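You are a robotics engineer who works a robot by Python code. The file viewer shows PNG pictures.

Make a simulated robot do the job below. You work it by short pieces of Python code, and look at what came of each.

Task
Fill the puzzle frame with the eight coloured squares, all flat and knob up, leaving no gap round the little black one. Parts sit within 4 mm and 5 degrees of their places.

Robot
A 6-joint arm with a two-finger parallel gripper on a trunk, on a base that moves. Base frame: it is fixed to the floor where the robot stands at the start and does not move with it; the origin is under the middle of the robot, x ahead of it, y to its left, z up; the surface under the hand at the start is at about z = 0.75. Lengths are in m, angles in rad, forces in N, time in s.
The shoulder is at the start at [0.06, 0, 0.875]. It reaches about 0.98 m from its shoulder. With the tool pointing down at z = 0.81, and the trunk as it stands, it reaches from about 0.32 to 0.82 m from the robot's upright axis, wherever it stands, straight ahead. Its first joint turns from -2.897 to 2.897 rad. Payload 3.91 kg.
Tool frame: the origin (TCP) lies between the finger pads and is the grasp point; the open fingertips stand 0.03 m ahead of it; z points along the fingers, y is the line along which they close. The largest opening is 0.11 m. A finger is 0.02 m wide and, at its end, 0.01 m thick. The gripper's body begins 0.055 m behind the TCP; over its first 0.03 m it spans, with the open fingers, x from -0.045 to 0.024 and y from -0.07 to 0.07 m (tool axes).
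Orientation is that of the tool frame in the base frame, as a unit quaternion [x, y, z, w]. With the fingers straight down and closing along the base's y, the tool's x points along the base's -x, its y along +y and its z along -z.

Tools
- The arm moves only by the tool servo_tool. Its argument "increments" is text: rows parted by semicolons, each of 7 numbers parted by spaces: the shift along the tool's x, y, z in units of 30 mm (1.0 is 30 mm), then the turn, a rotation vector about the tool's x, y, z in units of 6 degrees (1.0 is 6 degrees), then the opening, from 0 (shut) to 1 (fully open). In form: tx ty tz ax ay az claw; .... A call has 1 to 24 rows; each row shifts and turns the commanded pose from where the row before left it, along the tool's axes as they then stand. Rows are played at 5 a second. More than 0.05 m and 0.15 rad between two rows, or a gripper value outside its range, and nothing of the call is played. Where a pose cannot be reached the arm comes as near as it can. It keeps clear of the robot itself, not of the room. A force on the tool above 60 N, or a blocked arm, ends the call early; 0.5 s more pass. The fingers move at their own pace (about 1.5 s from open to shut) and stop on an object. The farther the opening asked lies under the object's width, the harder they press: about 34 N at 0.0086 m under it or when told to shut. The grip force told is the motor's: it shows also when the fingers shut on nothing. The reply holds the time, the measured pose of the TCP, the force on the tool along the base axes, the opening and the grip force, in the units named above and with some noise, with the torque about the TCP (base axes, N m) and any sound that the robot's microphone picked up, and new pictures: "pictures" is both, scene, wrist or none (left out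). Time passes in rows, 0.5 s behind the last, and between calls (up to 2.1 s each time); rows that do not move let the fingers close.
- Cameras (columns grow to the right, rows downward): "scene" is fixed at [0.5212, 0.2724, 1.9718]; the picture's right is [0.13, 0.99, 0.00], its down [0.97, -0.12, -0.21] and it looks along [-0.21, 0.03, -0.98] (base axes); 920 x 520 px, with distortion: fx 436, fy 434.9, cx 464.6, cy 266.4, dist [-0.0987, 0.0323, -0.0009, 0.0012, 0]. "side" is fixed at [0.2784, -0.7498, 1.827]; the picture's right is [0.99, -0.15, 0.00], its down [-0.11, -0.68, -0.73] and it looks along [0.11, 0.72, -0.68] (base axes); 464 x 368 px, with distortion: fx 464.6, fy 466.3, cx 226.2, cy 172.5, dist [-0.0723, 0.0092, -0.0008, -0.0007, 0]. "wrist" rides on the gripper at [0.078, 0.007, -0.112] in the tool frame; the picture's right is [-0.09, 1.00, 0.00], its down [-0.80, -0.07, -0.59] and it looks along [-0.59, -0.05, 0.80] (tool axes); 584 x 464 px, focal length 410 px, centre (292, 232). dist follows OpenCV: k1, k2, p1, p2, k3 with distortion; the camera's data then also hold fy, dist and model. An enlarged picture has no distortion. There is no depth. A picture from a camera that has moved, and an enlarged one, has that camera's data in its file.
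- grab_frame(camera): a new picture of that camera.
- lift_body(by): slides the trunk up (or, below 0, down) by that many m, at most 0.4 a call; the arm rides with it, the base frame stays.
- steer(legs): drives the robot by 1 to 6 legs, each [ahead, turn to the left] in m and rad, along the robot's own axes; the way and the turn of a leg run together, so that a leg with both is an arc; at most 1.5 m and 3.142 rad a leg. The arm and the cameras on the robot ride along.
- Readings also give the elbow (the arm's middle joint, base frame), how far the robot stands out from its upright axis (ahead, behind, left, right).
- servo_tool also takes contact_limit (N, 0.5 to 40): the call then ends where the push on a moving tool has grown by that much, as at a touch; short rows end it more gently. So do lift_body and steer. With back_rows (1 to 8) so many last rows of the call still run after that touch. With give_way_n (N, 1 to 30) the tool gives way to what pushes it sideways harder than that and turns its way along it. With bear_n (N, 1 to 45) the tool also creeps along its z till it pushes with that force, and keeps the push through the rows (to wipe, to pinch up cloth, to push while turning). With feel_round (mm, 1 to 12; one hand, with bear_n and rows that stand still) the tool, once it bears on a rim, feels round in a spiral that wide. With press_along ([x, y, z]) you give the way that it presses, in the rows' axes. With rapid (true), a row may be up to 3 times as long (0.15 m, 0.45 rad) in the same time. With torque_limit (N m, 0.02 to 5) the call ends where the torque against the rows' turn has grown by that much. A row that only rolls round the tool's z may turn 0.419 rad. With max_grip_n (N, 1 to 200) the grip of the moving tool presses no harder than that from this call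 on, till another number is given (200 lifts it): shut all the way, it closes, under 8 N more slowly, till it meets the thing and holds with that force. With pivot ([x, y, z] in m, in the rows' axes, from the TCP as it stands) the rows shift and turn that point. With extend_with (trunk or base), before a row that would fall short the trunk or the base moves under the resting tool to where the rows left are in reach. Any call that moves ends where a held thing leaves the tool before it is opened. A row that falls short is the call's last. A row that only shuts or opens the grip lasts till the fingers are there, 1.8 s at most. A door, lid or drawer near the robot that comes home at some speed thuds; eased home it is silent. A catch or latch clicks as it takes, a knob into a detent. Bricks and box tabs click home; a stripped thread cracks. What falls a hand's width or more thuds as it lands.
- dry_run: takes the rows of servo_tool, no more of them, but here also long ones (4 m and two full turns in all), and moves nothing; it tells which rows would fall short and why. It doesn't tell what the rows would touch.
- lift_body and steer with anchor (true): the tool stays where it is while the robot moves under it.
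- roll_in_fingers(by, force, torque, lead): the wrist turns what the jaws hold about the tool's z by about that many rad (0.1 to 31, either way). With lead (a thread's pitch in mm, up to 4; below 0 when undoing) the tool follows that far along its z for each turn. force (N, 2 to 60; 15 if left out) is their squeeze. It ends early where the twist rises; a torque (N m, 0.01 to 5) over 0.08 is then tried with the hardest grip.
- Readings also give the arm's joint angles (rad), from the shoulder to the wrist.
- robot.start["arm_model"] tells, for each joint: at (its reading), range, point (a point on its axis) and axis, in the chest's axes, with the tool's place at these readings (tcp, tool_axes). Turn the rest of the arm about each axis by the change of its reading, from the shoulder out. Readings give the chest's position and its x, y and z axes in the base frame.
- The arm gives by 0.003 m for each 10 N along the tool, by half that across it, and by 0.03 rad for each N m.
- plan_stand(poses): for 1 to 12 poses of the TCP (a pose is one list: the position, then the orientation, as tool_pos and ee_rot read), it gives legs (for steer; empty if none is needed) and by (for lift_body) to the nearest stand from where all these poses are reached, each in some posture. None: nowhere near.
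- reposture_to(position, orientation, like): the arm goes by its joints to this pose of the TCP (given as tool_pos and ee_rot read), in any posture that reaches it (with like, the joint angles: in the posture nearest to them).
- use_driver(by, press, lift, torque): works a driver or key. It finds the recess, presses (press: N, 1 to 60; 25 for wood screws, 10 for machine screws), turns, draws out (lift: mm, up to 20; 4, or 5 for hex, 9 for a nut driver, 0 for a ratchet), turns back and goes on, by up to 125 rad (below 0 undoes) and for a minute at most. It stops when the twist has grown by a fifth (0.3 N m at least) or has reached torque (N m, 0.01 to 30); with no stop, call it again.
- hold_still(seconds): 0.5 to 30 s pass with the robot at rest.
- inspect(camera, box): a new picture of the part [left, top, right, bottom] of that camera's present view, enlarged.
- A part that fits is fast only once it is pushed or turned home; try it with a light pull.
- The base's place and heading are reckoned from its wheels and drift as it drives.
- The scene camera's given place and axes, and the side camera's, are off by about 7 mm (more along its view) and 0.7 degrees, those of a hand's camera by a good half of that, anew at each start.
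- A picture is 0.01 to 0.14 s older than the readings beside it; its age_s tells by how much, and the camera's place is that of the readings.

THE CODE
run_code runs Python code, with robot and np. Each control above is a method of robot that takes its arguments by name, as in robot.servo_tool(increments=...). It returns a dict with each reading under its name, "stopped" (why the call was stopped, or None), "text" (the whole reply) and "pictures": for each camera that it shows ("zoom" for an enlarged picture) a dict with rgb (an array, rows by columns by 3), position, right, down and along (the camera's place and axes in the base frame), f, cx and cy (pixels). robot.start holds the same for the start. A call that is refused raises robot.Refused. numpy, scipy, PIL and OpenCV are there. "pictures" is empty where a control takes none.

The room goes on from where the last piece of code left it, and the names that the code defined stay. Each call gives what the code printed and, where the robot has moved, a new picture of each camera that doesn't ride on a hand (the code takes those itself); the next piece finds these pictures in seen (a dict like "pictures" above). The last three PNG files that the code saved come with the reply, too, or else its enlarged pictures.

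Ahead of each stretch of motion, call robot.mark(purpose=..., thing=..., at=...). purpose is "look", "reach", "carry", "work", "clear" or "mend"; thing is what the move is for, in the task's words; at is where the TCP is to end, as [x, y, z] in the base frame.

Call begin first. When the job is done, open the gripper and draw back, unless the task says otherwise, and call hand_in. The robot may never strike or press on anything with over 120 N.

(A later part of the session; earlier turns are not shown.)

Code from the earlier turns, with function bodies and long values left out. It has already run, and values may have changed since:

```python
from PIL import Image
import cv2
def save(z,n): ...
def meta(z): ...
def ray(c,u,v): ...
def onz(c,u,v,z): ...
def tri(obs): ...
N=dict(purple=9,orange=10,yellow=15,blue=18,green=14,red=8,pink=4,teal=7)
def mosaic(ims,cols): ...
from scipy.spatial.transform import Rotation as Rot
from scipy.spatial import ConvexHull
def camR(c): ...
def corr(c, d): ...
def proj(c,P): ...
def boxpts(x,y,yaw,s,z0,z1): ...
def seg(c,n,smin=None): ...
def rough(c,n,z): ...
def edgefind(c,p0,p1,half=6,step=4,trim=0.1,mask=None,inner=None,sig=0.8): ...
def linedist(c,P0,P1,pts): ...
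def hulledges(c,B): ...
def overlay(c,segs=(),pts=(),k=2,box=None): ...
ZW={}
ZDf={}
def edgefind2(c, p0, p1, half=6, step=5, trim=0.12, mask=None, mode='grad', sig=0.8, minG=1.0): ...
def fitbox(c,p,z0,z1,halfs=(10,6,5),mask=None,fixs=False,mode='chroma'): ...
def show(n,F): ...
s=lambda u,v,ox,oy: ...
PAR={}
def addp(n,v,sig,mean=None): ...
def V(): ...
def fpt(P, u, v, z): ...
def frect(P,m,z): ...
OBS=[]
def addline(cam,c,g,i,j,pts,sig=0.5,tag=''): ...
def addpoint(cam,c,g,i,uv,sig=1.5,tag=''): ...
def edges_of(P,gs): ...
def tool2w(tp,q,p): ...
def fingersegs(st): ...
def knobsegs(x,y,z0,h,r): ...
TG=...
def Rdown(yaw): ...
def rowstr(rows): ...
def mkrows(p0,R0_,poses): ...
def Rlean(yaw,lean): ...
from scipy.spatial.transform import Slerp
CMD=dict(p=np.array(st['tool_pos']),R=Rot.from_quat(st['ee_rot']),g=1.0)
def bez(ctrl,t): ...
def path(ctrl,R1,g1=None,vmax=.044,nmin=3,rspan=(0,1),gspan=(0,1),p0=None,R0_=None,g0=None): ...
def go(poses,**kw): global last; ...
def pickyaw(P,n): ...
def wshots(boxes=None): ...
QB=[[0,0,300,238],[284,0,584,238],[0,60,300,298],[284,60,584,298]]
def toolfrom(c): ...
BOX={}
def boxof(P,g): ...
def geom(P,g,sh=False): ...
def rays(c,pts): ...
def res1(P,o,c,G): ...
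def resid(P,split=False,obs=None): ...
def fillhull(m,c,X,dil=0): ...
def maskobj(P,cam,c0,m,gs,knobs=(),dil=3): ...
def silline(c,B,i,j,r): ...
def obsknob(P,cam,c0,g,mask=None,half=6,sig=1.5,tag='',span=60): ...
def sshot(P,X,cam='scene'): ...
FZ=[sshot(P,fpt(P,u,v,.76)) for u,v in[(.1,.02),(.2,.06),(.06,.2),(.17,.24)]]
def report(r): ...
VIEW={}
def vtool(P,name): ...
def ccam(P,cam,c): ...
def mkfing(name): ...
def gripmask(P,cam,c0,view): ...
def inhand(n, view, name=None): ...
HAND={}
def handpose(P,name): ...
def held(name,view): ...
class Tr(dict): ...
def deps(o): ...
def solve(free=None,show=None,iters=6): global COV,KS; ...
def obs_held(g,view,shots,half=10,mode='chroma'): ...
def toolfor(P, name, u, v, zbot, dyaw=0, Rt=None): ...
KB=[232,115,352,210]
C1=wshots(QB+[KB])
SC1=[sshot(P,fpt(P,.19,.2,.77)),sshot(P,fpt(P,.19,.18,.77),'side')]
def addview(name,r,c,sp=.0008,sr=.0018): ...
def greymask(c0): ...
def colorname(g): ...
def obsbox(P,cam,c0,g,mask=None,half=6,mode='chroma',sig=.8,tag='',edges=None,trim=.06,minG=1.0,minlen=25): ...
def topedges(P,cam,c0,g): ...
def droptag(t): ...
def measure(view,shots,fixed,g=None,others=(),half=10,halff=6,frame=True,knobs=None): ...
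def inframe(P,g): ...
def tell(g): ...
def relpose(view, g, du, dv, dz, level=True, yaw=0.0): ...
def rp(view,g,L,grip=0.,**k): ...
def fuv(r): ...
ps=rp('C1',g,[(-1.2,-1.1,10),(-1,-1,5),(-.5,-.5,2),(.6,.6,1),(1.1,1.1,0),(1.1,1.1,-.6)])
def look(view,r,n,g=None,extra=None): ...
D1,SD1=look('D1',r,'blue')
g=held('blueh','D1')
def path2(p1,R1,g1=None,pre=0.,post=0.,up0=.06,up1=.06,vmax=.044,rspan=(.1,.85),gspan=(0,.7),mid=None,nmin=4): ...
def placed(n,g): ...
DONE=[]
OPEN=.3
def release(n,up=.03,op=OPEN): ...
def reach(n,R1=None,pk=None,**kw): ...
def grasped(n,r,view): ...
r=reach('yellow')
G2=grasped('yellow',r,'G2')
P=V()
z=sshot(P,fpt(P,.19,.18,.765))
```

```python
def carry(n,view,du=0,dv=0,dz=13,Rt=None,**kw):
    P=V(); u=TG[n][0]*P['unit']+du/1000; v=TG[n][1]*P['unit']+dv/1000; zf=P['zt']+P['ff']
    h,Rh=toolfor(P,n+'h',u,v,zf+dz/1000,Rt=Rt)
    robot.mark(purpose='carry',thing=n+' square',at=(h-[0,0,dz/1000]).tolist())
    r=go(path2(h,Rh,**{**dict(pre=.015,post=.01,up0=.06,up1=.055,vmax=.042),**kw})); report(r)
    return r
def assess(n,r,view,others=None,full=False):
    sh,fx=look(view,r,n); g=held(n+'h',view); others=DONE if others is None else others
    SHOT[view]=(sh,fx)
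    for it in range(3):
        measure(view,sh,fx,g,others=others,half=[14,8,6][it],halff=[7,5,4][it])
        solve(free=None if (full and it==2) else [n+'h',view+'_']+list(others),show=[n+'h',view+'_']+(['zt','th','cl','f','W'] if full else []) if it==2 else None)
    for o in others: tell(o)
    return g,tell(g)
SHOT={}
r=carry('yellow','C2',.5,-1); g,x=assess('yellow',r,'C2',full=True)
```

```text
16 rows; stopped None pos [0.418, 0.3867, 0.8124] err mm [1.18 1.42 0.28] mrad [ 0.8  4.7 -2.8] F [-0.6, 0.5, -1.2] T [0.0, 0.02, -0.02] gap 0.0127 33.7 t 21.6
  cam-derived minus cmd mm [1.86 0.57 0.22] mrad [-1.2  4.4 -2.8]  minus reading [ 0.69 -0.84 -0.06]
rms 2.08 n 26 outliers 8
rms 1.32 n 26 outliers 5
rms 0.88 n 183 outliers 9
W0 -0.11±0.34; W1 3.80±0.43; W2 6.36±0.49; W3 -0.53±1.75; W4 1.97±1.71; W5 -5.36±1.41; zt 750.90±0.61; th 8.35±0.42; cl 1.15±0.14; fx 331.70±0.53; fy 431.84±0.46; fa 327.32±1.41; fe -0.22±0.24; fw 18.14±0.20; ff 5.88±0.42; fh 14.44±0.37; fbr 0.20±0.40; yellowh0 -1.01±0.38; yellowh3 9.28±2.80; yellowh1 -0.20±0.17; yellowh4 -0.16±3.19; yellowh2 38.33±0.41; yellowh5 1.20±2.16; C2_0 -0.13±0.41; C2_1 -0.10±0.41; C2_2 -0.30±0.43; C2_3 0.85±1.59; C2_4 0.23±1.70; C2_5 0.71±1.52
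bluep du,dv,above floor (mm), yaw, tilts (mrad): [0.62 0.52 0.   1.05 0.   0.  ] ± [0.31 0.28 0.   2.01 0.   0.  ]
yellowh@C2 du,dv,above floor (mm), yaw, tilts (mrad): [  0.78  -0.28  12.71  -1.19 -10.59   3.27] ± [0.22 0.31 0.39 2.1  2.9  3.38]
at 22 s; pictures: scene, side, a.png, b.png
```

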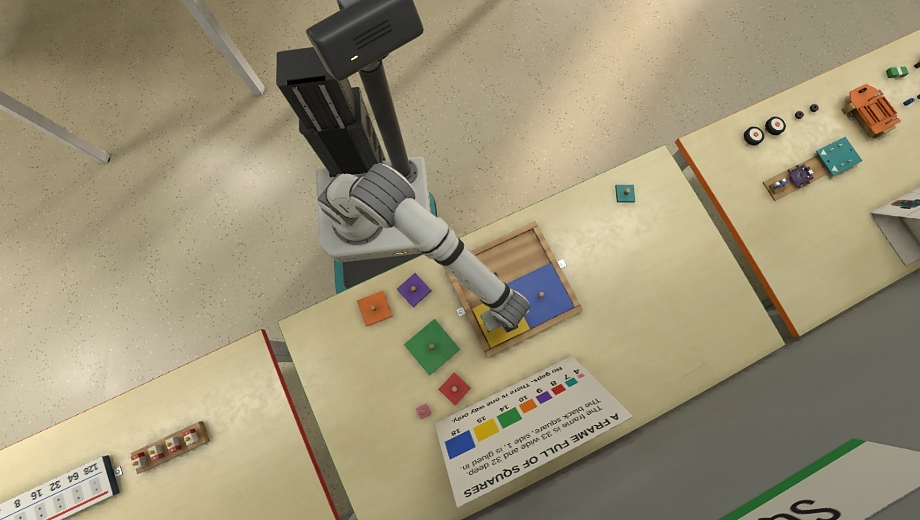

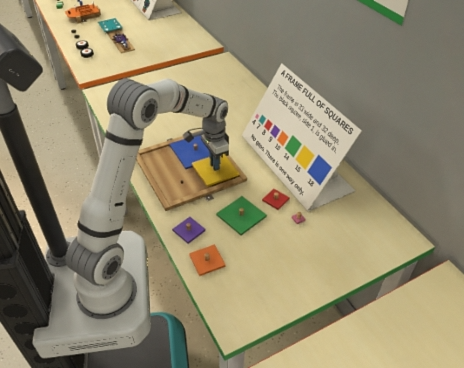

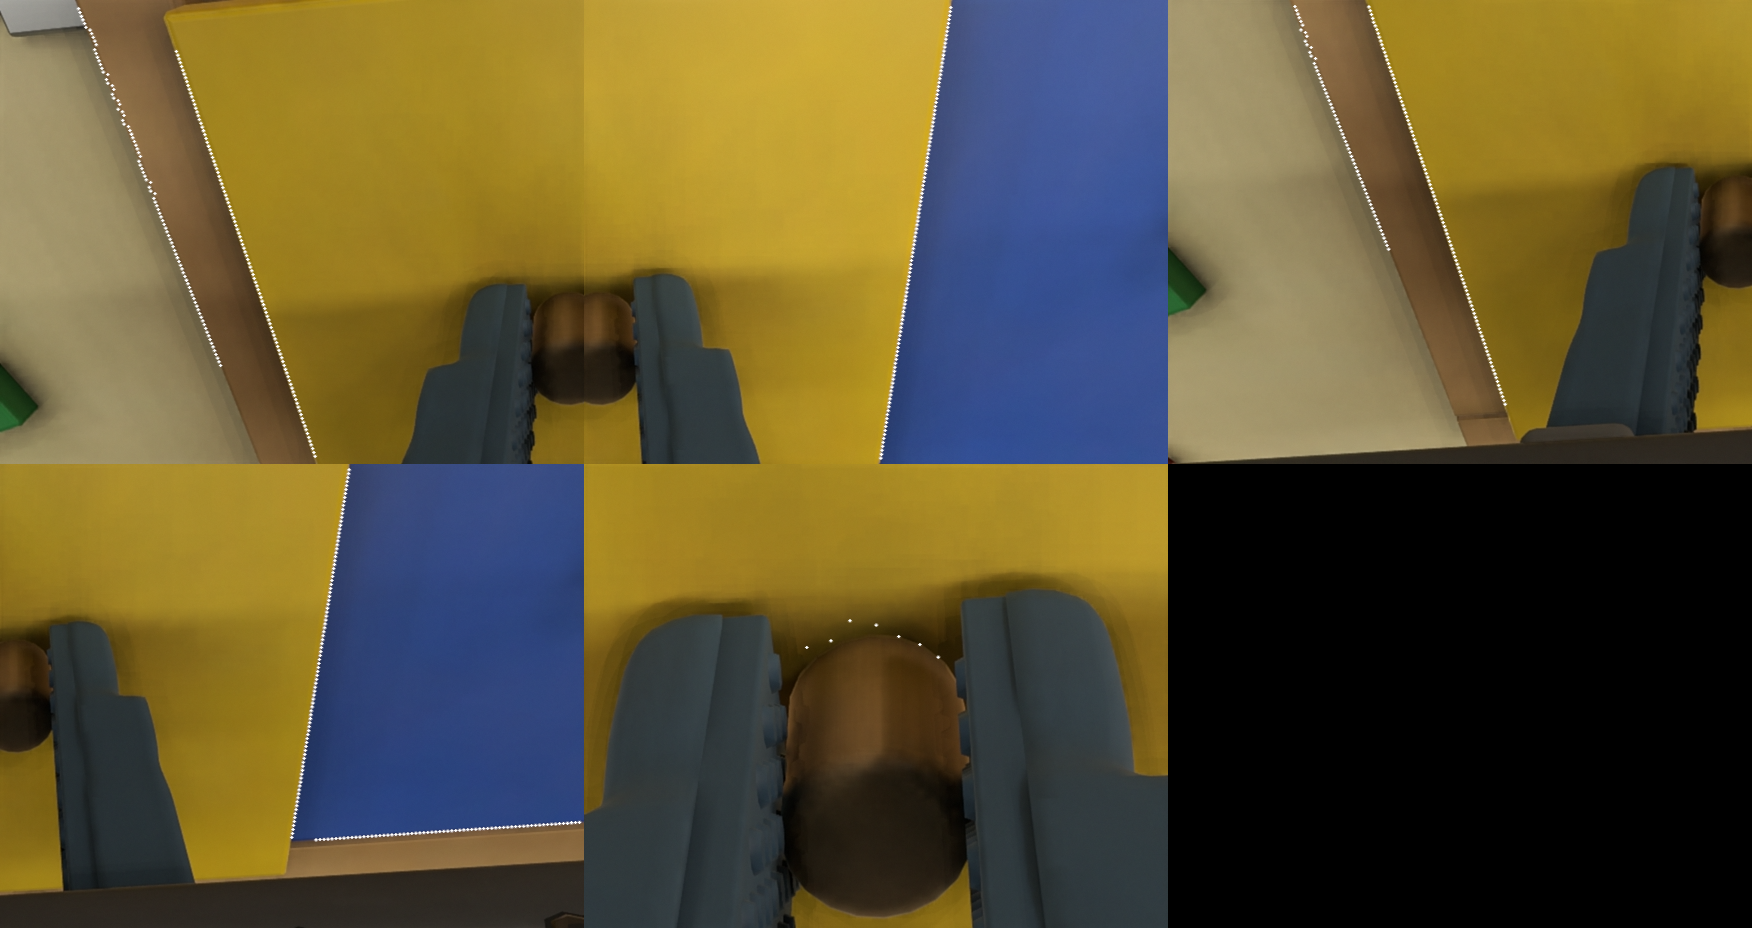

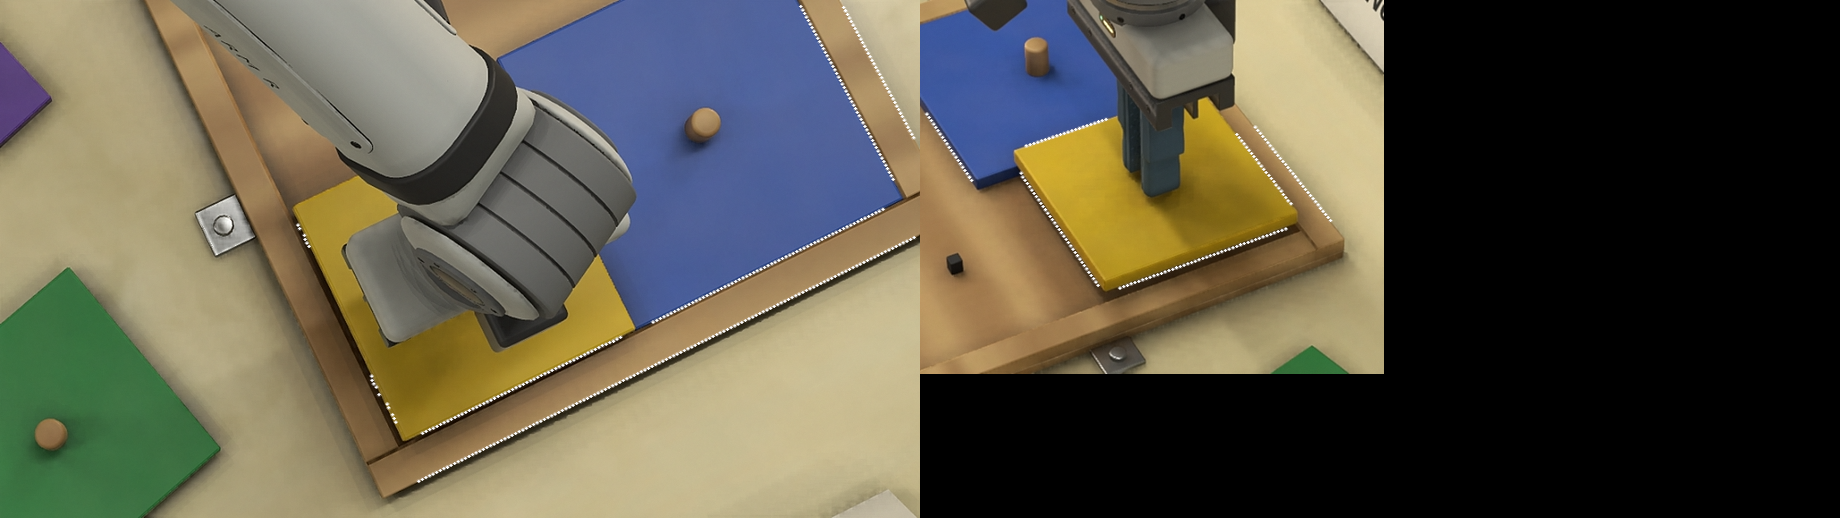

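```python
def resl(tags,thr=0):
    P=V(); obs=[o for o in OBS if tags is None or o['tag'] in tags]
    for o,r in zip(obs,resid(P,True,obs)):
        if abs(r).max()>=thr: print(o['tag'],o['cam'],o['g'],o['i'],o['j'],(r*o['sig']).round(2),np.round(o['pts']).astype(int).ravel()[:4])
resl(['C2','G2']); print(); resl(None,2.5)
```

```text
G2 G2 yellowh@G2 3 2 [0.35 0.4 ] [294 397 196 114]
G2 G2 yellowh@G2 1 0 [-0.33 -0.66] [355  73 305 391]
G2 G2 yellowh@G2 3 2 [0.35 0.43] [316 346 221  68]
G2 G2 yellowh@G2 1 0 [-0.56 -0.64] [338  61 299 316]
G2 G2 yellowh@G2 knob None [ 0.08 -0.49 -1.28 -2.75 -3.59 -3.99  9.04] [355 193 337 180]
C2 C2 yellowh@C2 3 2 [-0.53 -0.56] [294 395 197 112]
C2 C2 outer 1 0 [-0.14  0.09] [204 324 101  68]
C2 C2 yellowh@C2 1 0 [1.01 0.76] [356  75 307 390]
C2 C2 yellowh@C2 3 2 [-0.44 -0.6 ] [316 344 221  66]
C2 C2 outer 1 0 [-0.22  0.03] [208 218 151  75]
C2 C2 yellowh@C2 1 0 [0.95 0.66] [340  60 300 318]
C2 C2 bluep 0 3 [0.14 0.02] [539 360 355 373]
C2 C2 yellowh@C2 knob None [-0.45 -1.43 -2.08  6.85 14.26  0.7   9.1 ] [354 193 335 180]
C2 S yellowh@C2 7 6 [-1.48  1.19] [393 417 301 232]
C2 S yellowh@C2 0 3 [0.59 0.23] [590 351 452 418]
C2 S bluep 1 0 [-0.16 -0.18] [814  32 879 153]
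C2 S bluep 4 7 [-0.33 -0.38] [848 226 687 305]
C2 S outer 3 2 [0.11 0.15] [854  26 903 118]
C2 S outer 2 1 [-0.26 -0.17] [839 274 493 444]
C2 D yellowh@C2 1 0 [0.76 0.58] [118 141 174 123]
C2 D yellowh@C2 0 3 [0.25 0.14] [324 144 362 193]
C2 D yellowh@C2 7 6 [0.7  0.28] [340 237 224 279]
C2 D yellowh@C2 6 5 [2.45 2.75] [166 269 114 193]
C2 D bluep 6 5 [-0.04 -0.23] [ 44 170  13 124]
C2 D outer 2 1 [0.43 0.46] [346 141 399 206]

 S teal 2 1 [-3.41 -3.53] [423 214 475 214]
 D teal 2 1 [-2.1  -2.15] [187 199 192 179]
G2 G2 yellowh@G2 knob None [ 0.08 -0.49 -1.28 -2.75 -3.59 -3.99  9.04] [355 193 337 180]
C2 C2 yellowh@C2 knob None [-0.45 -1.43 -2.08  6.85 14.26  0.7   9.1 ] [354 193 335 180]
C2 D yellowh@C2 6 5 [2.45 2.75] [166 269 114 193]
at 22 s; pictures: none, as the robot has not moved
```

```python
_ef=edgefind2
def edgefind2(c,p0,p1,half=6,step=5,trim=0.12,mask=None,mode='grad',sig=0.8,minG=1.0):
    if mode!='hue': return _ef(c,p0,p1,half,step,trim,mask,mode,sig,minG)
    if '_n' not in c:
        im=c['rgb'].astype(np.float32); c['_n']=im/(im.sum(2,keepdims=True)+25)*500
    return _ef(dict(rgb=c['_n']),p0,p1,half,step,trim,mask,'grad',sig,minG*.6)
def meta(z): return {a:b for a,b in z.items() if a not in('rgb','_n')}
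def obsknob(P,cam,c0,g,mask=None,half=6,sig=1.5,tag='',span=60):
    c=ccam(P,cam,c0); cc,R,sd,th=boxof(P,g); top=cc+R.apply([0,0,th/2]); v=R.inv().apply(c['position']-top); a0=np.arctan2(v[1],v[0]); out=[]
    for a in a0+np.radians(np.linspace(-span,span,7)):
        p0,p1=proj(c,top+R.apply([(.007*np.cos(a+d),.007*np.sin(a+d),0) for d in(-.05,.05)]))
        m=(p0+p1)/2; t=(p1-p0)/np.linalg.norm(p1-p0)
        out+=list(edgefind2(c0,m-t*.01,m+t*.01,half=half,mask=mask,trim=.4,step=5,sig=1.2,minG=.3,mode='hue'))
    if len(out)>=3: OBS.append(dict(cam=cam,c=meta(c0),g=g,i='knob',j=None,pts=np.array(out),sig=sig,tag=tag))
    return out
_ob=obsbox
def obsbox(P,cam,c0,g,mask=None,half=6,mode='chroma',sig=.8,**k):
    if mode=='chroma' and g not in('outer','inner','black') and g not in N and colorname(g) in('yellow','orange'): mode='hue'
    if cam not in('S','D'): sig*=1.3
    return _ob(P,cam,c0,g,mask,half,mode,sig,**k)
def inhand(n,view,name=None):
    P=V(); tp,R=vtool(P,view); c,Rb,_,_=boxof(P,n); name=name or n+'h'
    q=R.inv().apply(c-tp); R0b=R.inv()*Rb
    for k in range(3): addp(f'{name}{k}',q[k],[.002,.002,.001][k]); addp(f'{name}{k+3}',0,[.002,.003,.03][k])
    HAND[name]=(n,R0b)
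for nm in('blueh','yellowh'): PAR[nm+'3'][2]=.002; PAR[nm+'4'][2]=.003
OBS[:]=[o for o in OBS if not(o['g']=='teal' and (o['i'],o['j'])==(2,1))]
measure('G2',G2,[],'yellowh@G2',half=6,frame=False)
for it in range(2):
    measure('C2',*SHOT['C2'],g,others=DONE,half=6,halff=4); solve(show=['yellowh','C2_','zt','th','cl','f'] if it else None)
resl(['C2','G2'],1.5); tell('bluep'); tell(g)
```

```text
rms 0.61 n 181 outliers 2
rms 0.61 n 181 outliers 2
zt 750.96±0.61; th 8.33±0.41; cl 1.08±0.14; fx 331.68±0.53; fy 431.86±0.46; fa 327.43±1.41; fe -0.13±0.24; fw 18.13±0.20; ff 5.82±0.43; fh 14.44±0.37; fbr 0.14±0.39; yellowh0 -1.27±0.38; yellowh3 1.91±1.78; yellowh1 -0.03±0.17; yellowh4 0.09±2.47; yellowh2 38.40±0.41; yellowh5 -0.32±2.34; C2_0 -0.30±0.41; C2_1 -0.30±0.40; C2_2 -0.37±0.43; C2_3 1.44±1.59; C2_4 0.47±1.70; C2_5 -0.40±1.54
C2 D yellowh@C2 1 0 [1.12 1.07] [118 142 174 123]
C2 D yellowh@C2 6 5 [2.31 2.63] [166 268 111 190]
bluep du,dv,above floor (mm), yaw, tilts (mrad): [0.7  0.56 0.   1.05 0.   0.  ] ± [0.31 0.28 0.   2.02 0.   0.  ]
yellowh@C2 du,dv,above floor (mm), yaw, tilts (mrad): [ 0.77 -0.21 12.6  -3.94 -3.86  3.56] ± [0.22 0.31 0.41 2.15 2.24 2.84]
at 22 s; pictures: a.png, b.png
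```

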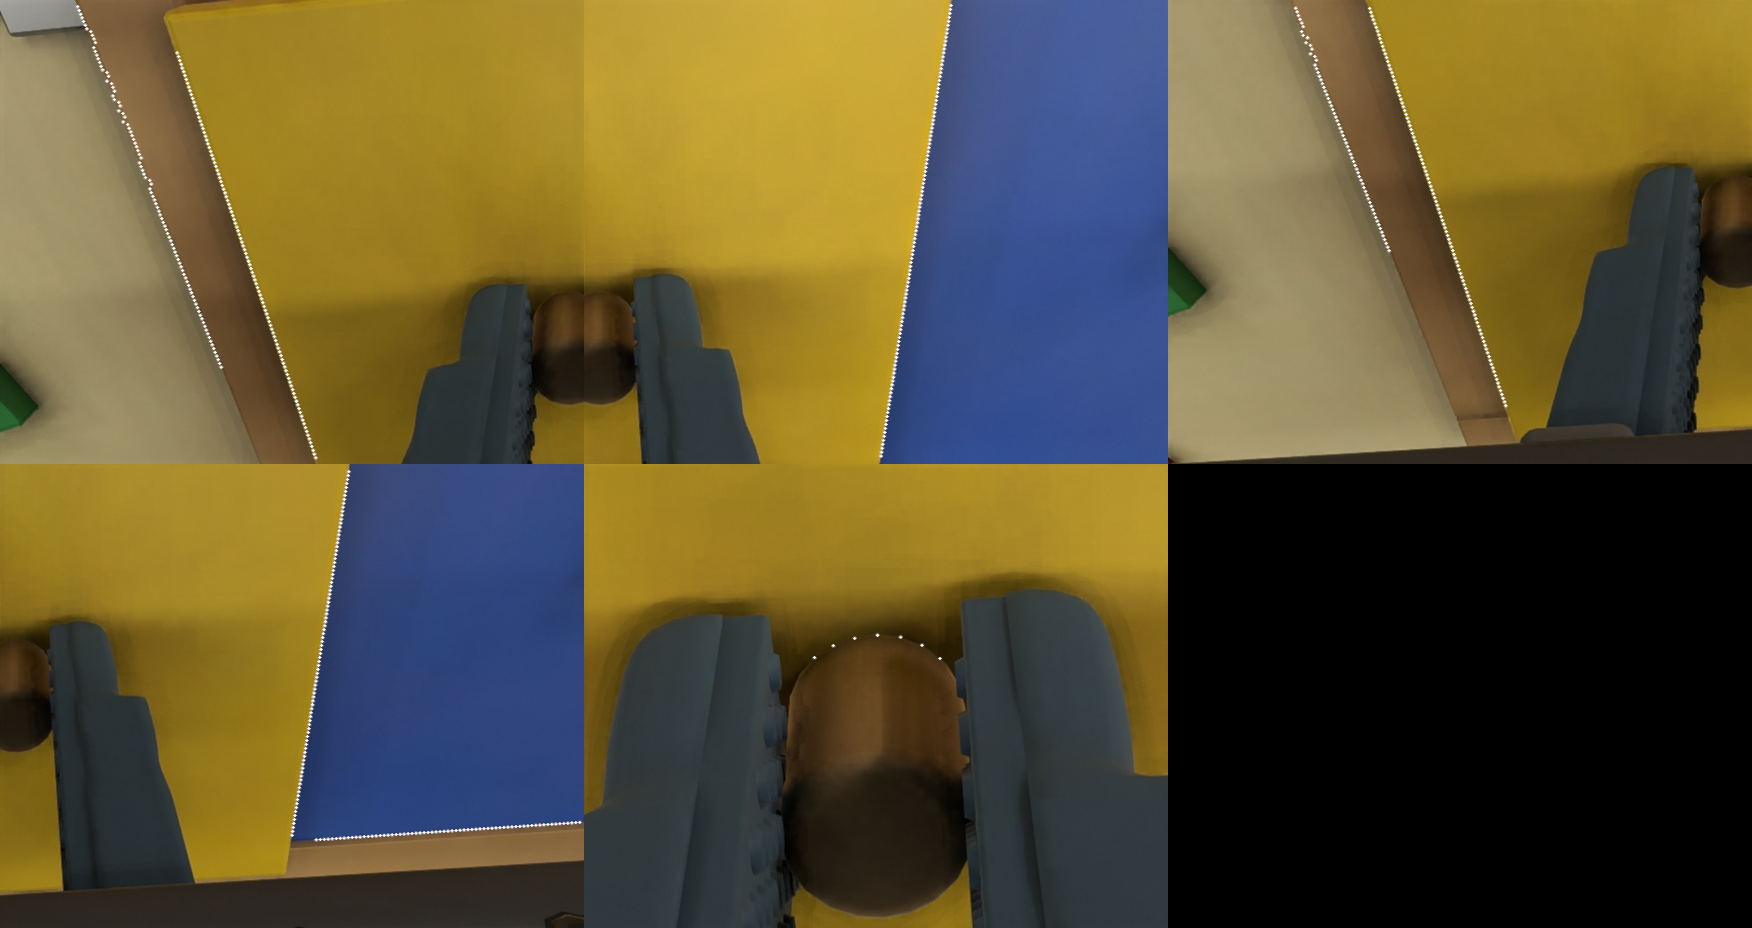

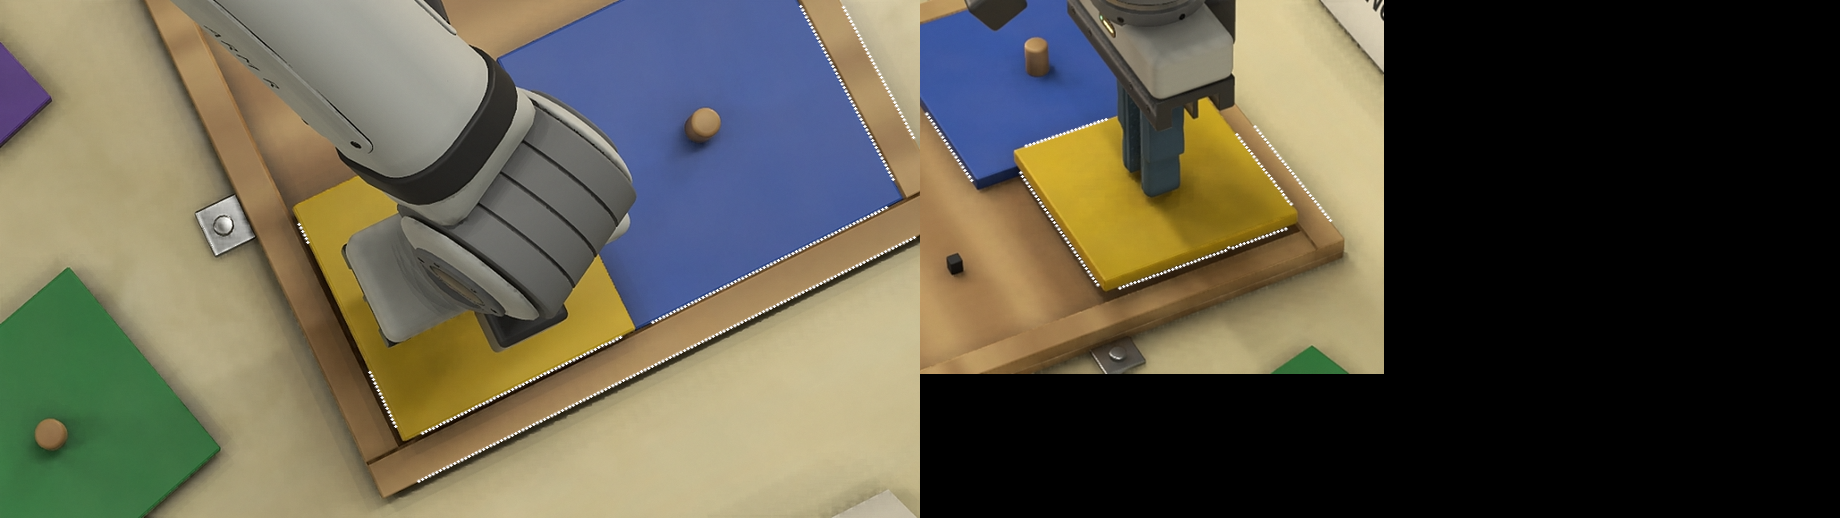

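```python
def lower(n,view,g,L,view2,limit=8,**k):
    ps=rp(view,g,L,level=False,**k)
    robot.mark(purpose='carry',thing=n+' square',at=ps[-1][0].tolist())
    r=go(ps,contact_limit=limit); report(r); fuv(r)
    g2,x=assess(n,r,view2); return r,g2,x
r,g,x=lower('yellow','C2',g,[(.65,-.7,10),(.65,-.7,6),(.55,-.4,2.5),(.2,.6,1),(0,1.1,0),(0,1.1,-.5)],'L2')
```

```text
6 rows; stopped None pos [0.4184, 0.3851, 0.7989] err mm [ 0.09  0.12 -0.12] mrad [-1.5  6.3 -4.7] F [-2.0, 0.2, 0.1] T [-0.01, 0.03, -0.05] gap 0.0127 34.0 t 23.0
  cam-derived minus cmd mm [ 0.98 -0.3   1.02] mrad [-1.5  4.3 -0.9]  minus reading [ 0.89 -0.42  1.14]
  force u,v,z 0.8 -1.8 0.1
rms 1.06 n 38 outliers 3
rms 1.07 n 38 outliers 3
rms 1.08 n 38 outliers 3
yellowh0 -1.16±0.07; yellowh3 2.75±1.66; yellowh1 -0.04±0.05; yellowh4 0.33±2.21; yellowh2 38.10±0.12; yellowh5 -0.69±1.51; L2_0 0.19±0.19; L2_1 -0.00±0.19; L2_2 0.47±0.25; L2_3 0.80±1.72; L2_4 0.54±1.73; L2_5 -0.39±1.63
bluep du,dv,above floor (mm), yaw, tilts (mrad): [0.67 0.54 0.   1.14 0.   0.  ] ± [0.11 0.09 0.   1.66 0.   0.  ]
yellowh@L2 du,dv,above floor (mm), yaw, tilts (mrad): [-0.48  0.51  0.79  0.02 -3.27  5.  ] ± [0.17 0.16 0.25 2.03 2.33 2.7 ]
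at 23 s; pictures: scene, side, a.png, b.png
```

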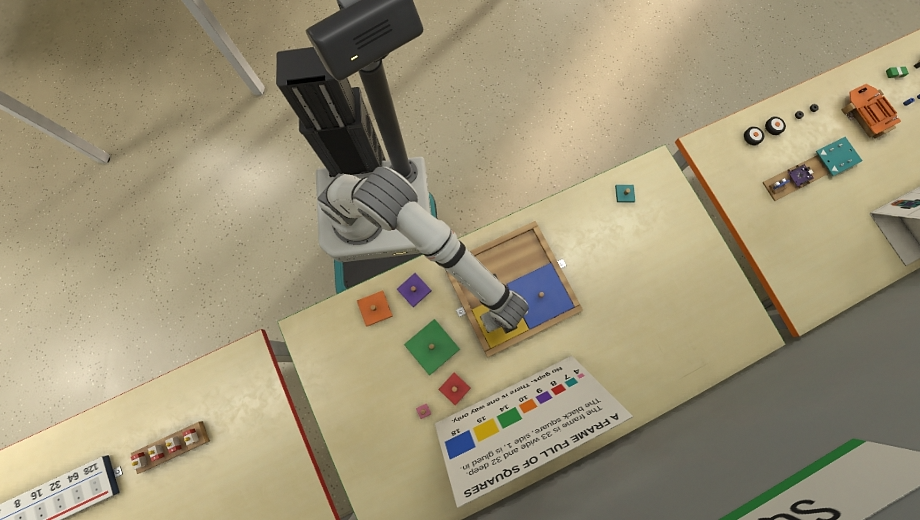

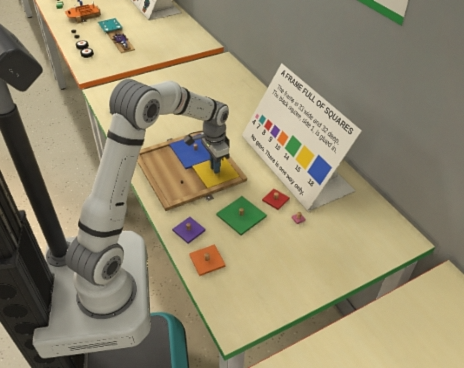

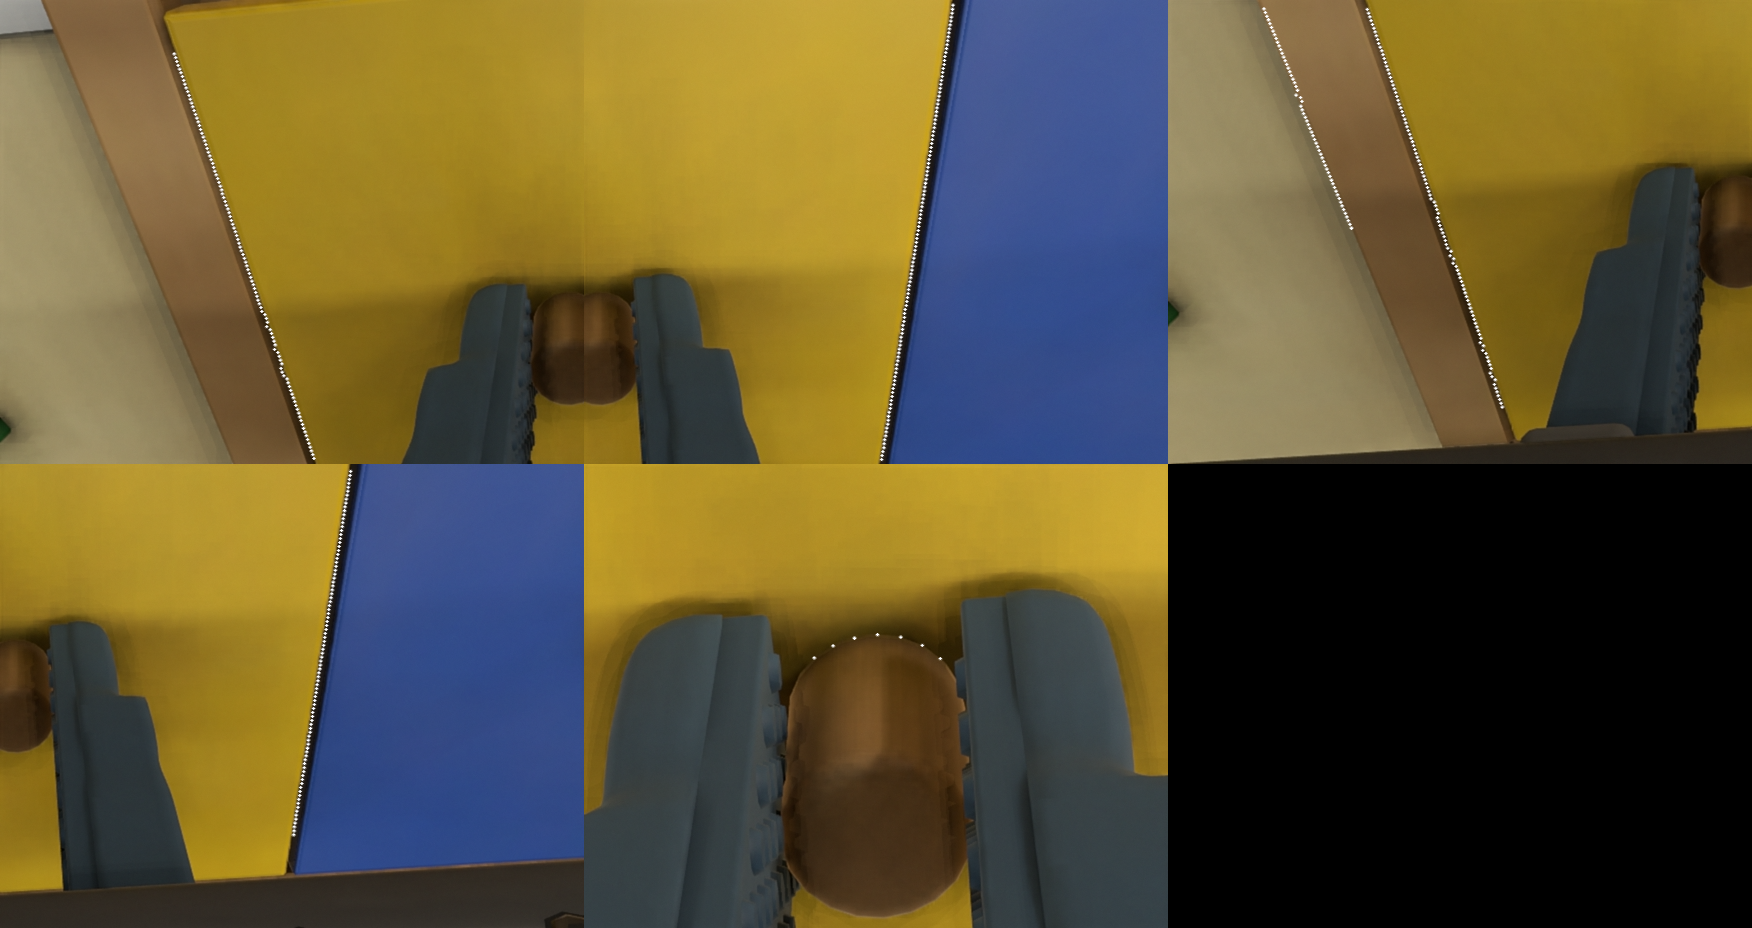

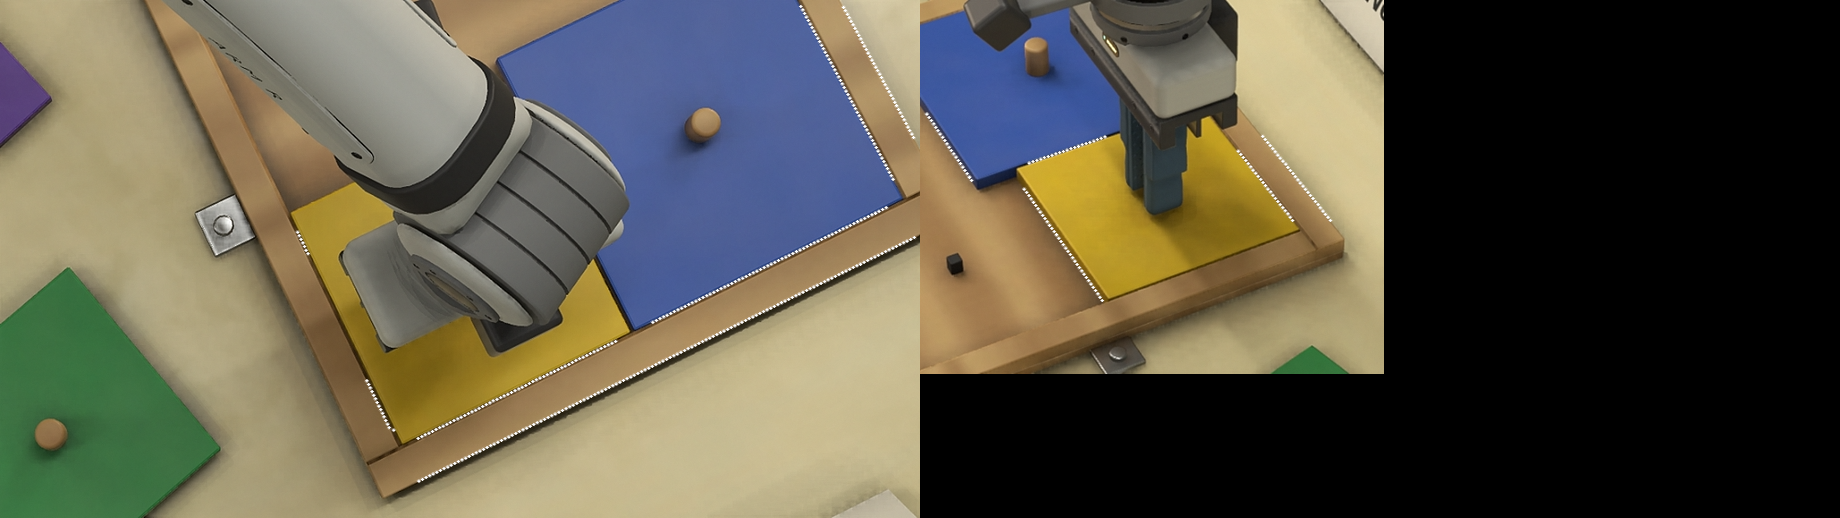

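```python
def checkplaced(tag):
    P=V(); droptag(tag); ims=[]
    for k in DONE[-1:]:
        z=sshot(P,boxof(P,k)[0]); m=maskobj(P,'S',z,greymask(z),[],DONE)
        pt=obsbox(P,'S',z,k,half=4,sig=.6,tag=tag,mask=m); ims.append(overlay(z,pts=pt,k=1))
    solve(free=DONE)
    for k in DONE: tell(k)
    Image.fromarray(mosaic(ims,1)).save('b.png')
def trackerr():
    P=V(); a=P['fa']; Rf=Rot.from_euler('z',-a)
    for v in VIEW:
        if v[0] in 'CDL':
            p,R=vtool(P,v); cm=VIEW[v][3]; e=Rf.apply(p-cm['p'])*1000
            print(v,'u,v,z',e[[1,0,2]].round(2),'rot',(Rf.apply((R*cm['R'].inv()).as_rotvec())*1000).round(1))
placed('yellow',g); release('yellow')
r=reach('green',up0=.025,up1=.04); G3=grasped('green',r,'G3'); checkplaced('p2'); trackerr()
```

```text
4 rows; stopped None pos [0.4194, 0.3852, 0.8288] err mm [ 1.09  0.22 -0.22] mrad [-2.5  0.1 -0.8] F [1.0, -0.5, -1.0] T [0.0, 0.01, -0.01] gap 0.0328 0.0 t 24.7
10 rows; stopped None pos [0.4712, 0.1868, 0.7916] err mm [-0.4  -1.47 -0.9 ] mrad [-3.1  3.2 -4.7] F [0.4, 0.4, 0.5] T [-0.02, 0.01, -0.02] gap 0.0127 34.2 t 27.6
  cam-derived minus cmd mm [-0.14 -1.73  0.97] mrad [-1.3  1.1 -3.3]  minus reading [ 0.26 -0.25  1.87]
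rms 0.84 n 6 outliers 0
rms 0.85 n 6 outliers 0
greenh0 -0.51±0.13; greenh3 -0.29±1.95; greenh1 -0.01±0.09; greenh4 0.14±2.84; greenh2 38.20±0.23; greenh5 4.63±2.86
rms 1.01 n 15 outliers 0
bluep du,dv,above floor (mm), yaw, tilts (mrad): [0.67 0.54 0.   1.14 0.   0.  ] ± [0.11 0.09 0.   1.66 0.   0.  ]
yellowp du,dv,above floor (mm), yaw, tilts (mrad): [0.14 0.5  0.   0.87 0.   0.  ] ± [0.18 0.17 0.   3.36 0.   0.  ]
C1 u,v,z [-0.17 -0.12 -0.2 ] rot [-2.5 -2.9  2.5]
D1 u,v,z [-0.8  -0.36  1.04] rot [-1.2  2.3 -0.4]
C2 u,v,z [ 0.17  0.97 -0.18] rot [ 2.6  4.4 -3.2]
L2 u,v,z [-0.26  0.54  0.82] rot [ 1.2  5.6 -2.8]
at 28 s; pictures: scene, side, a.png, b.png
```

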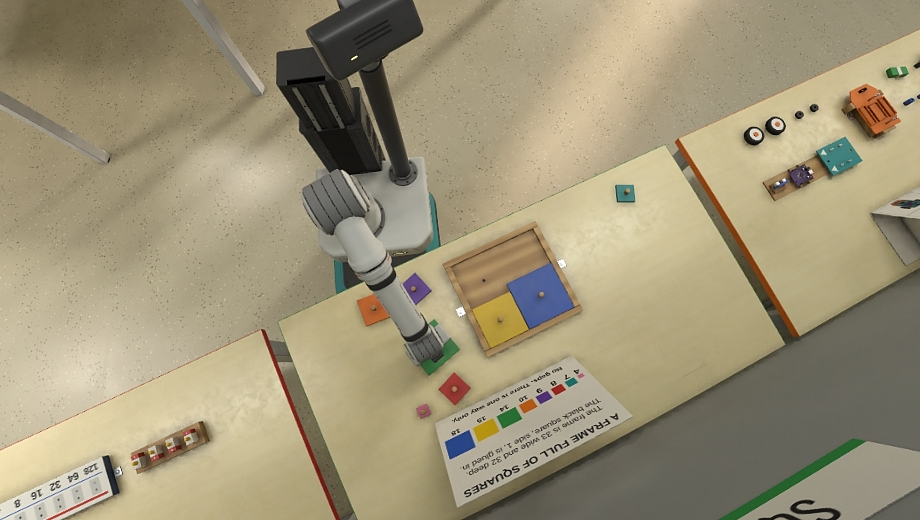

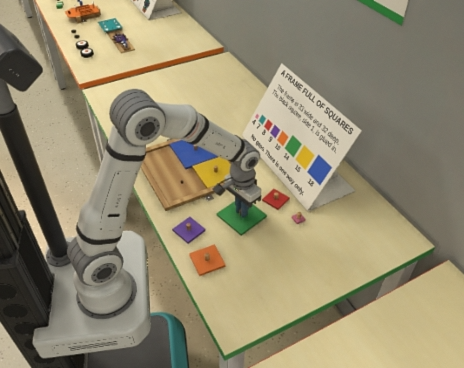

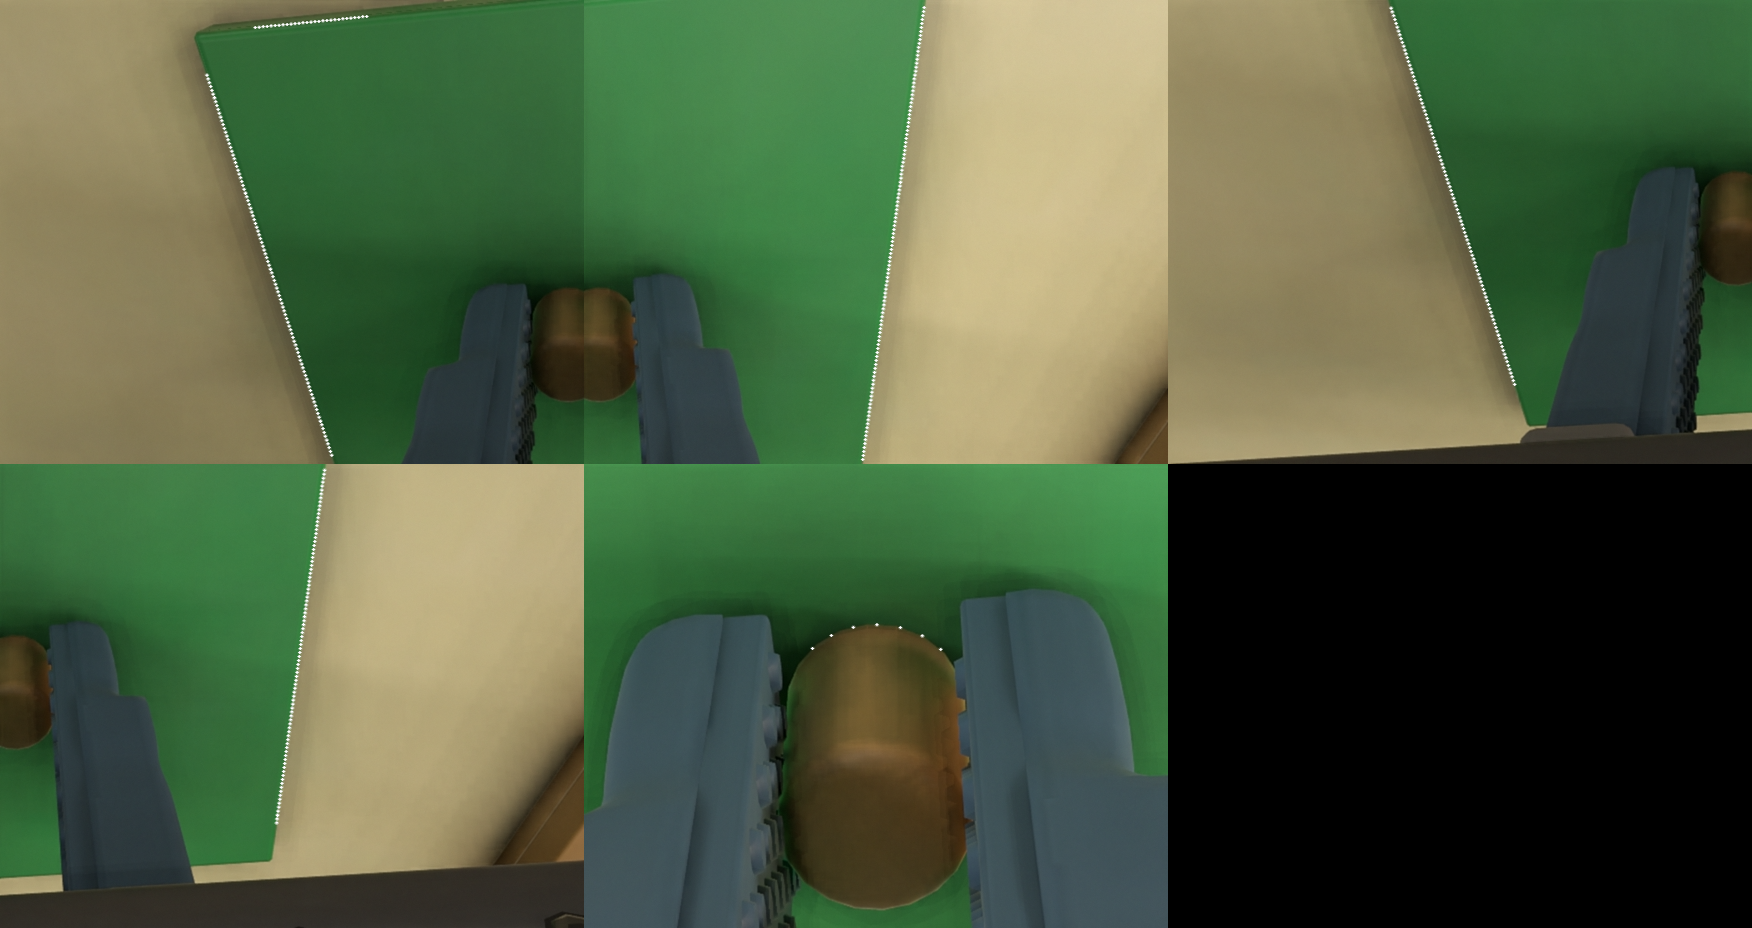

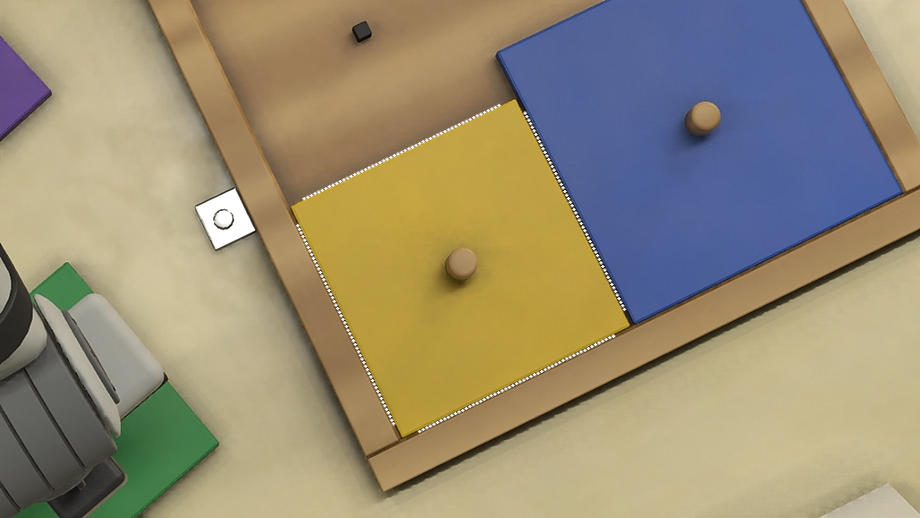

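```python
def hidden(P,g,i,j):
    if min(i,j)<4 or g in N or g in('outer','inner','black'): return None
    B=geom(P,g); cc=B.mean(0)
    if B[4:,2].mean()>P['zt']+P['fh']: return None
    out=(B[i]+B[j])/2-cc; out[2]=0; out/=np.linalg.norm(out)
    ts=np.linspace(0,1,41); X=B[i]+ts[:,None]*(B[j]-B[i])+out*.004; a=P['fa']; d=X-fpt(P,0,0,0)
    u=-d[:,0]*np.sin(a)+d[:,1]*np.cos(a); v=d[:,0]*np.cos(a)+d[:,1]*np.sin(a)
    bad=(u<0)|(v<0)|(u>.264)|(v>.256)
    for k in DONE:
        if colorname(k)!=colorname(g):
            h=N[colorname(k)]*.004+.003; bad|=(abs(u-P[k+'u'])<h)&(abs(v-P[k+'v'])<h)
    return (X-out*.004)[bad]
def obsbox(P,cam,c0,g,mask=None,half=6,mode='chroma',sig=.8,edges=None,**k):
    if mode=='chroma' and g not in('outer','inner','black') and g not in N and colorname(g) in('yellow','orange'): mode='hue'
    if cam not in('S','D'): sig*=1.3
    c=ccam(P,cam,c0); out=[]
    for i,j in (edges if edges is not None else hulledges(c,geom(P,g,True))):
        m=mask; X=hidden(P,g,i,j)
        if X is not None and len(X):
            if len(X)>36: continue
            m=np.zeros(c0['rgb'].shape[:2],np.uint8) if mask is None else mask.copy()
            for u,v in proj(c,X):
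                if abs(u)<5e3 and abs(v)<5e3: cv2.circle(m,(int(u),int(v)),10,1,-1)
        out+=_ob(P,cam,c0,g,m,half,mode,sig*(1.6 if min(i,j)>=4 and g not in N else 1),edges=[(i,j)],**k)
    return out
P=V()
OBS[:]=[o for o in OBS if not(o['j'] is not None and (lambda X:X is not None and len(X)>30)(hidden(P,o['g'],o['i'],o['j'])))]
# the black square
def he(c,B):
    uv=proj(c,B); h=ConvexHull(uv).vertices
    return [(h[i],h[(i+1)%len(h)]) for i in range(len(h)) if abs(h[i]-h[(i+1)%len(h)])!=4]
ims=[]
for cam,z in [('H0',ZW['K']),('S',FZ[0]),('S',FZ[2]),('D',ZDf['A'])]:
    c=ccam(P,cam,z); B=geom(P,'black',True); pts=[]
    for i,j in he(c,B):
        a,b=silline(c,B,i,j,P['br']); L=np.linalg.norm(b-a)
        pt=edgefind2(z,a,b,half=6 if cam=='H0' else 3.5,step=L*.12,trim=.2,sig=.8); addline(cam,z,'black',i,j,pt,.8,'black'); pts+=list(pt)
    u,v=proj(c,B.mean(0))[0].astype(int); w=50 if cam=='H0' else 20
    ims.append(overlay(z,pts=pts,k=400//(2*w),box=(u-w,v-w,u+w,v+w)))
Image.fromarray(mosaic(ims,4)).save('c.png')
solve(show=['zt','th','cl','f','bs','bh','br','unit']); resl(['black']); tell('yellowp'); tell('bluep')
r=carry('green','C3',-.8,.55,up0=.05); g,x=assess('green',r,'C3',full=True); resl(['C3'],2)
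```

```text
rms 0.61 n 216 outliers 2
zt 750.81±0.57; th 8.33±0.41; cl 1.10±0.12; unit 8.00±0.01; fx 331.72±0.50; fy 431.83±0.42; fa 327.67±1.38; fe -0.15±0.21; fw 18.08±0.20; ff 5.79±0.32; fh 14.46±0.36; bs 7.32±0.14; bh 8.67±0.60; br 0.86±0.30; fbr 0.10±0.38
black H0 black 3 2 [-0.11 -0.02] [267 281 263 271]
black H0 black 6 5 [0.07 0.11] [272 226 282 222]
black H0 black 5 4 [-0.04 -0.14] [311 231 317 244]
black H0 black 0 3 [-0.02  0.07] [308 285 297 290]
black S black 1 0 [-0.15 -0.17] [464 398 465 401]
black S black 4 7 [0.12 0.16] [463 412 460 413]
black S black 7 6 [-0.02 -0.04] [452 411 450 407]
black S black 2 1 [-0.07 -0.07] [453 397 456 396]
black S black 1 0 [-0.02 -0.03] [368  19 370  23]
black S black 4 7 [0.19 0.19] [366  33 363  35]
black S black 7 6 [-0.13 -0.1 ] [355  32 353  28]
black S black 2 1 [-0.05 -0.09] [356  18 360  16]
black D black 7 6 [0.36 0.38] [308 100 304 102]
black D black 6 5 [0.06 0.14] [298 100 297  98]
black D black 1 0 [0.14 0.15] [298  83 302  82]
black D black 0 3 [-0.06 -0.1 ] [308  84 310  86]
yellowp du,dv,above floor (mm), yaw, tilts (mrad): [0.75 0.01 0.   0.75 0.   0.  ] ± [0.25 0.32 0.   3.87 0.   0.  ]
bluep du,dv,above floor (mm), yaw, tilts (mrad): [0.54 0.49 0.   1.12 0.   0.  ] ± [0.28 0.26 0.   2.01 0.   0.  ]
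13 rows; stopped None pos [0.2395, 0.4808, 0.8119] err mm [-0.04  0.76  0.12] mrad [-1.7  3.4 -0.9] F [1.3, -0.3, -0.8] T [0.01, 0.01, 0.06] gap 0.0125 34.0 t 30.7
  cam-derived minus cmd mm [ 0.51 -0.37 -1.46] mrad [-2.6  4.4  0.4]  minus reading [ 0.55 -1.13 -1.58]
rms 0.78 n 35 outliers 2
rms 0.59 n 34 outliers 1
rms 0.62 n 238 outliers 3
W0 -0.12±0.32; W1 3.85±0.40; W2 6.28±0.46; W3 -0.59±1.55; W4 1.94±1.59; W5 -4.71±1.32; zt 750.89±0.55; th 8.16±0.38; cl 1.10±0.12; fx 331.81±0.47; fy 431.88±0.38; fa 327.80±1.32; fe -0.13±0.21; fw 18.10±0.19; ff 5.88±0.27; fh 14.36±0.35; fbr 0.13±0.38; greenh0 -0.56±0.36; greenh3 -0.13±1.82; greenh1 -0.05±0.17; greenh4 0.27±2.58; greenh2 37.99±0.40; greenh5 0.20±2.48; C3_0 -0.02±0.42; C3_1 -0.04±0.43; C3_2 -0.00±0.47; C3_3 0.39±1.70; C3_4 0.19±1.73; C3_5 -0.40±1.62
bluep du,dv,above floor (mm), yaw, tilts (mrad): [0.52 0.55 0.   1.48 0.   0.  ] ± [0.27 0.25 0.   1.75 0.   0.  ]
yellowp du,dv,above floor (mm), yaw, tilts (mrad): [0.74 0.04 0.   0.56 0.   0.  ] ± [0.24 0.3  0.   3.73 0.   0.  ]
greenh@C3 du,dv,above floor (mm), yaw, tilts (mrad): [-0.76  0.65 12.42  0.09  0.43  4.57] ± [0.34 0.24 0.43 2.56 2.36 3.02]
C3 D bluep 6 5 [-0.98 -2.93] [377 253 363 229]
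at 31 s; pictures: scene, side, c.png, a.png, b.png
```

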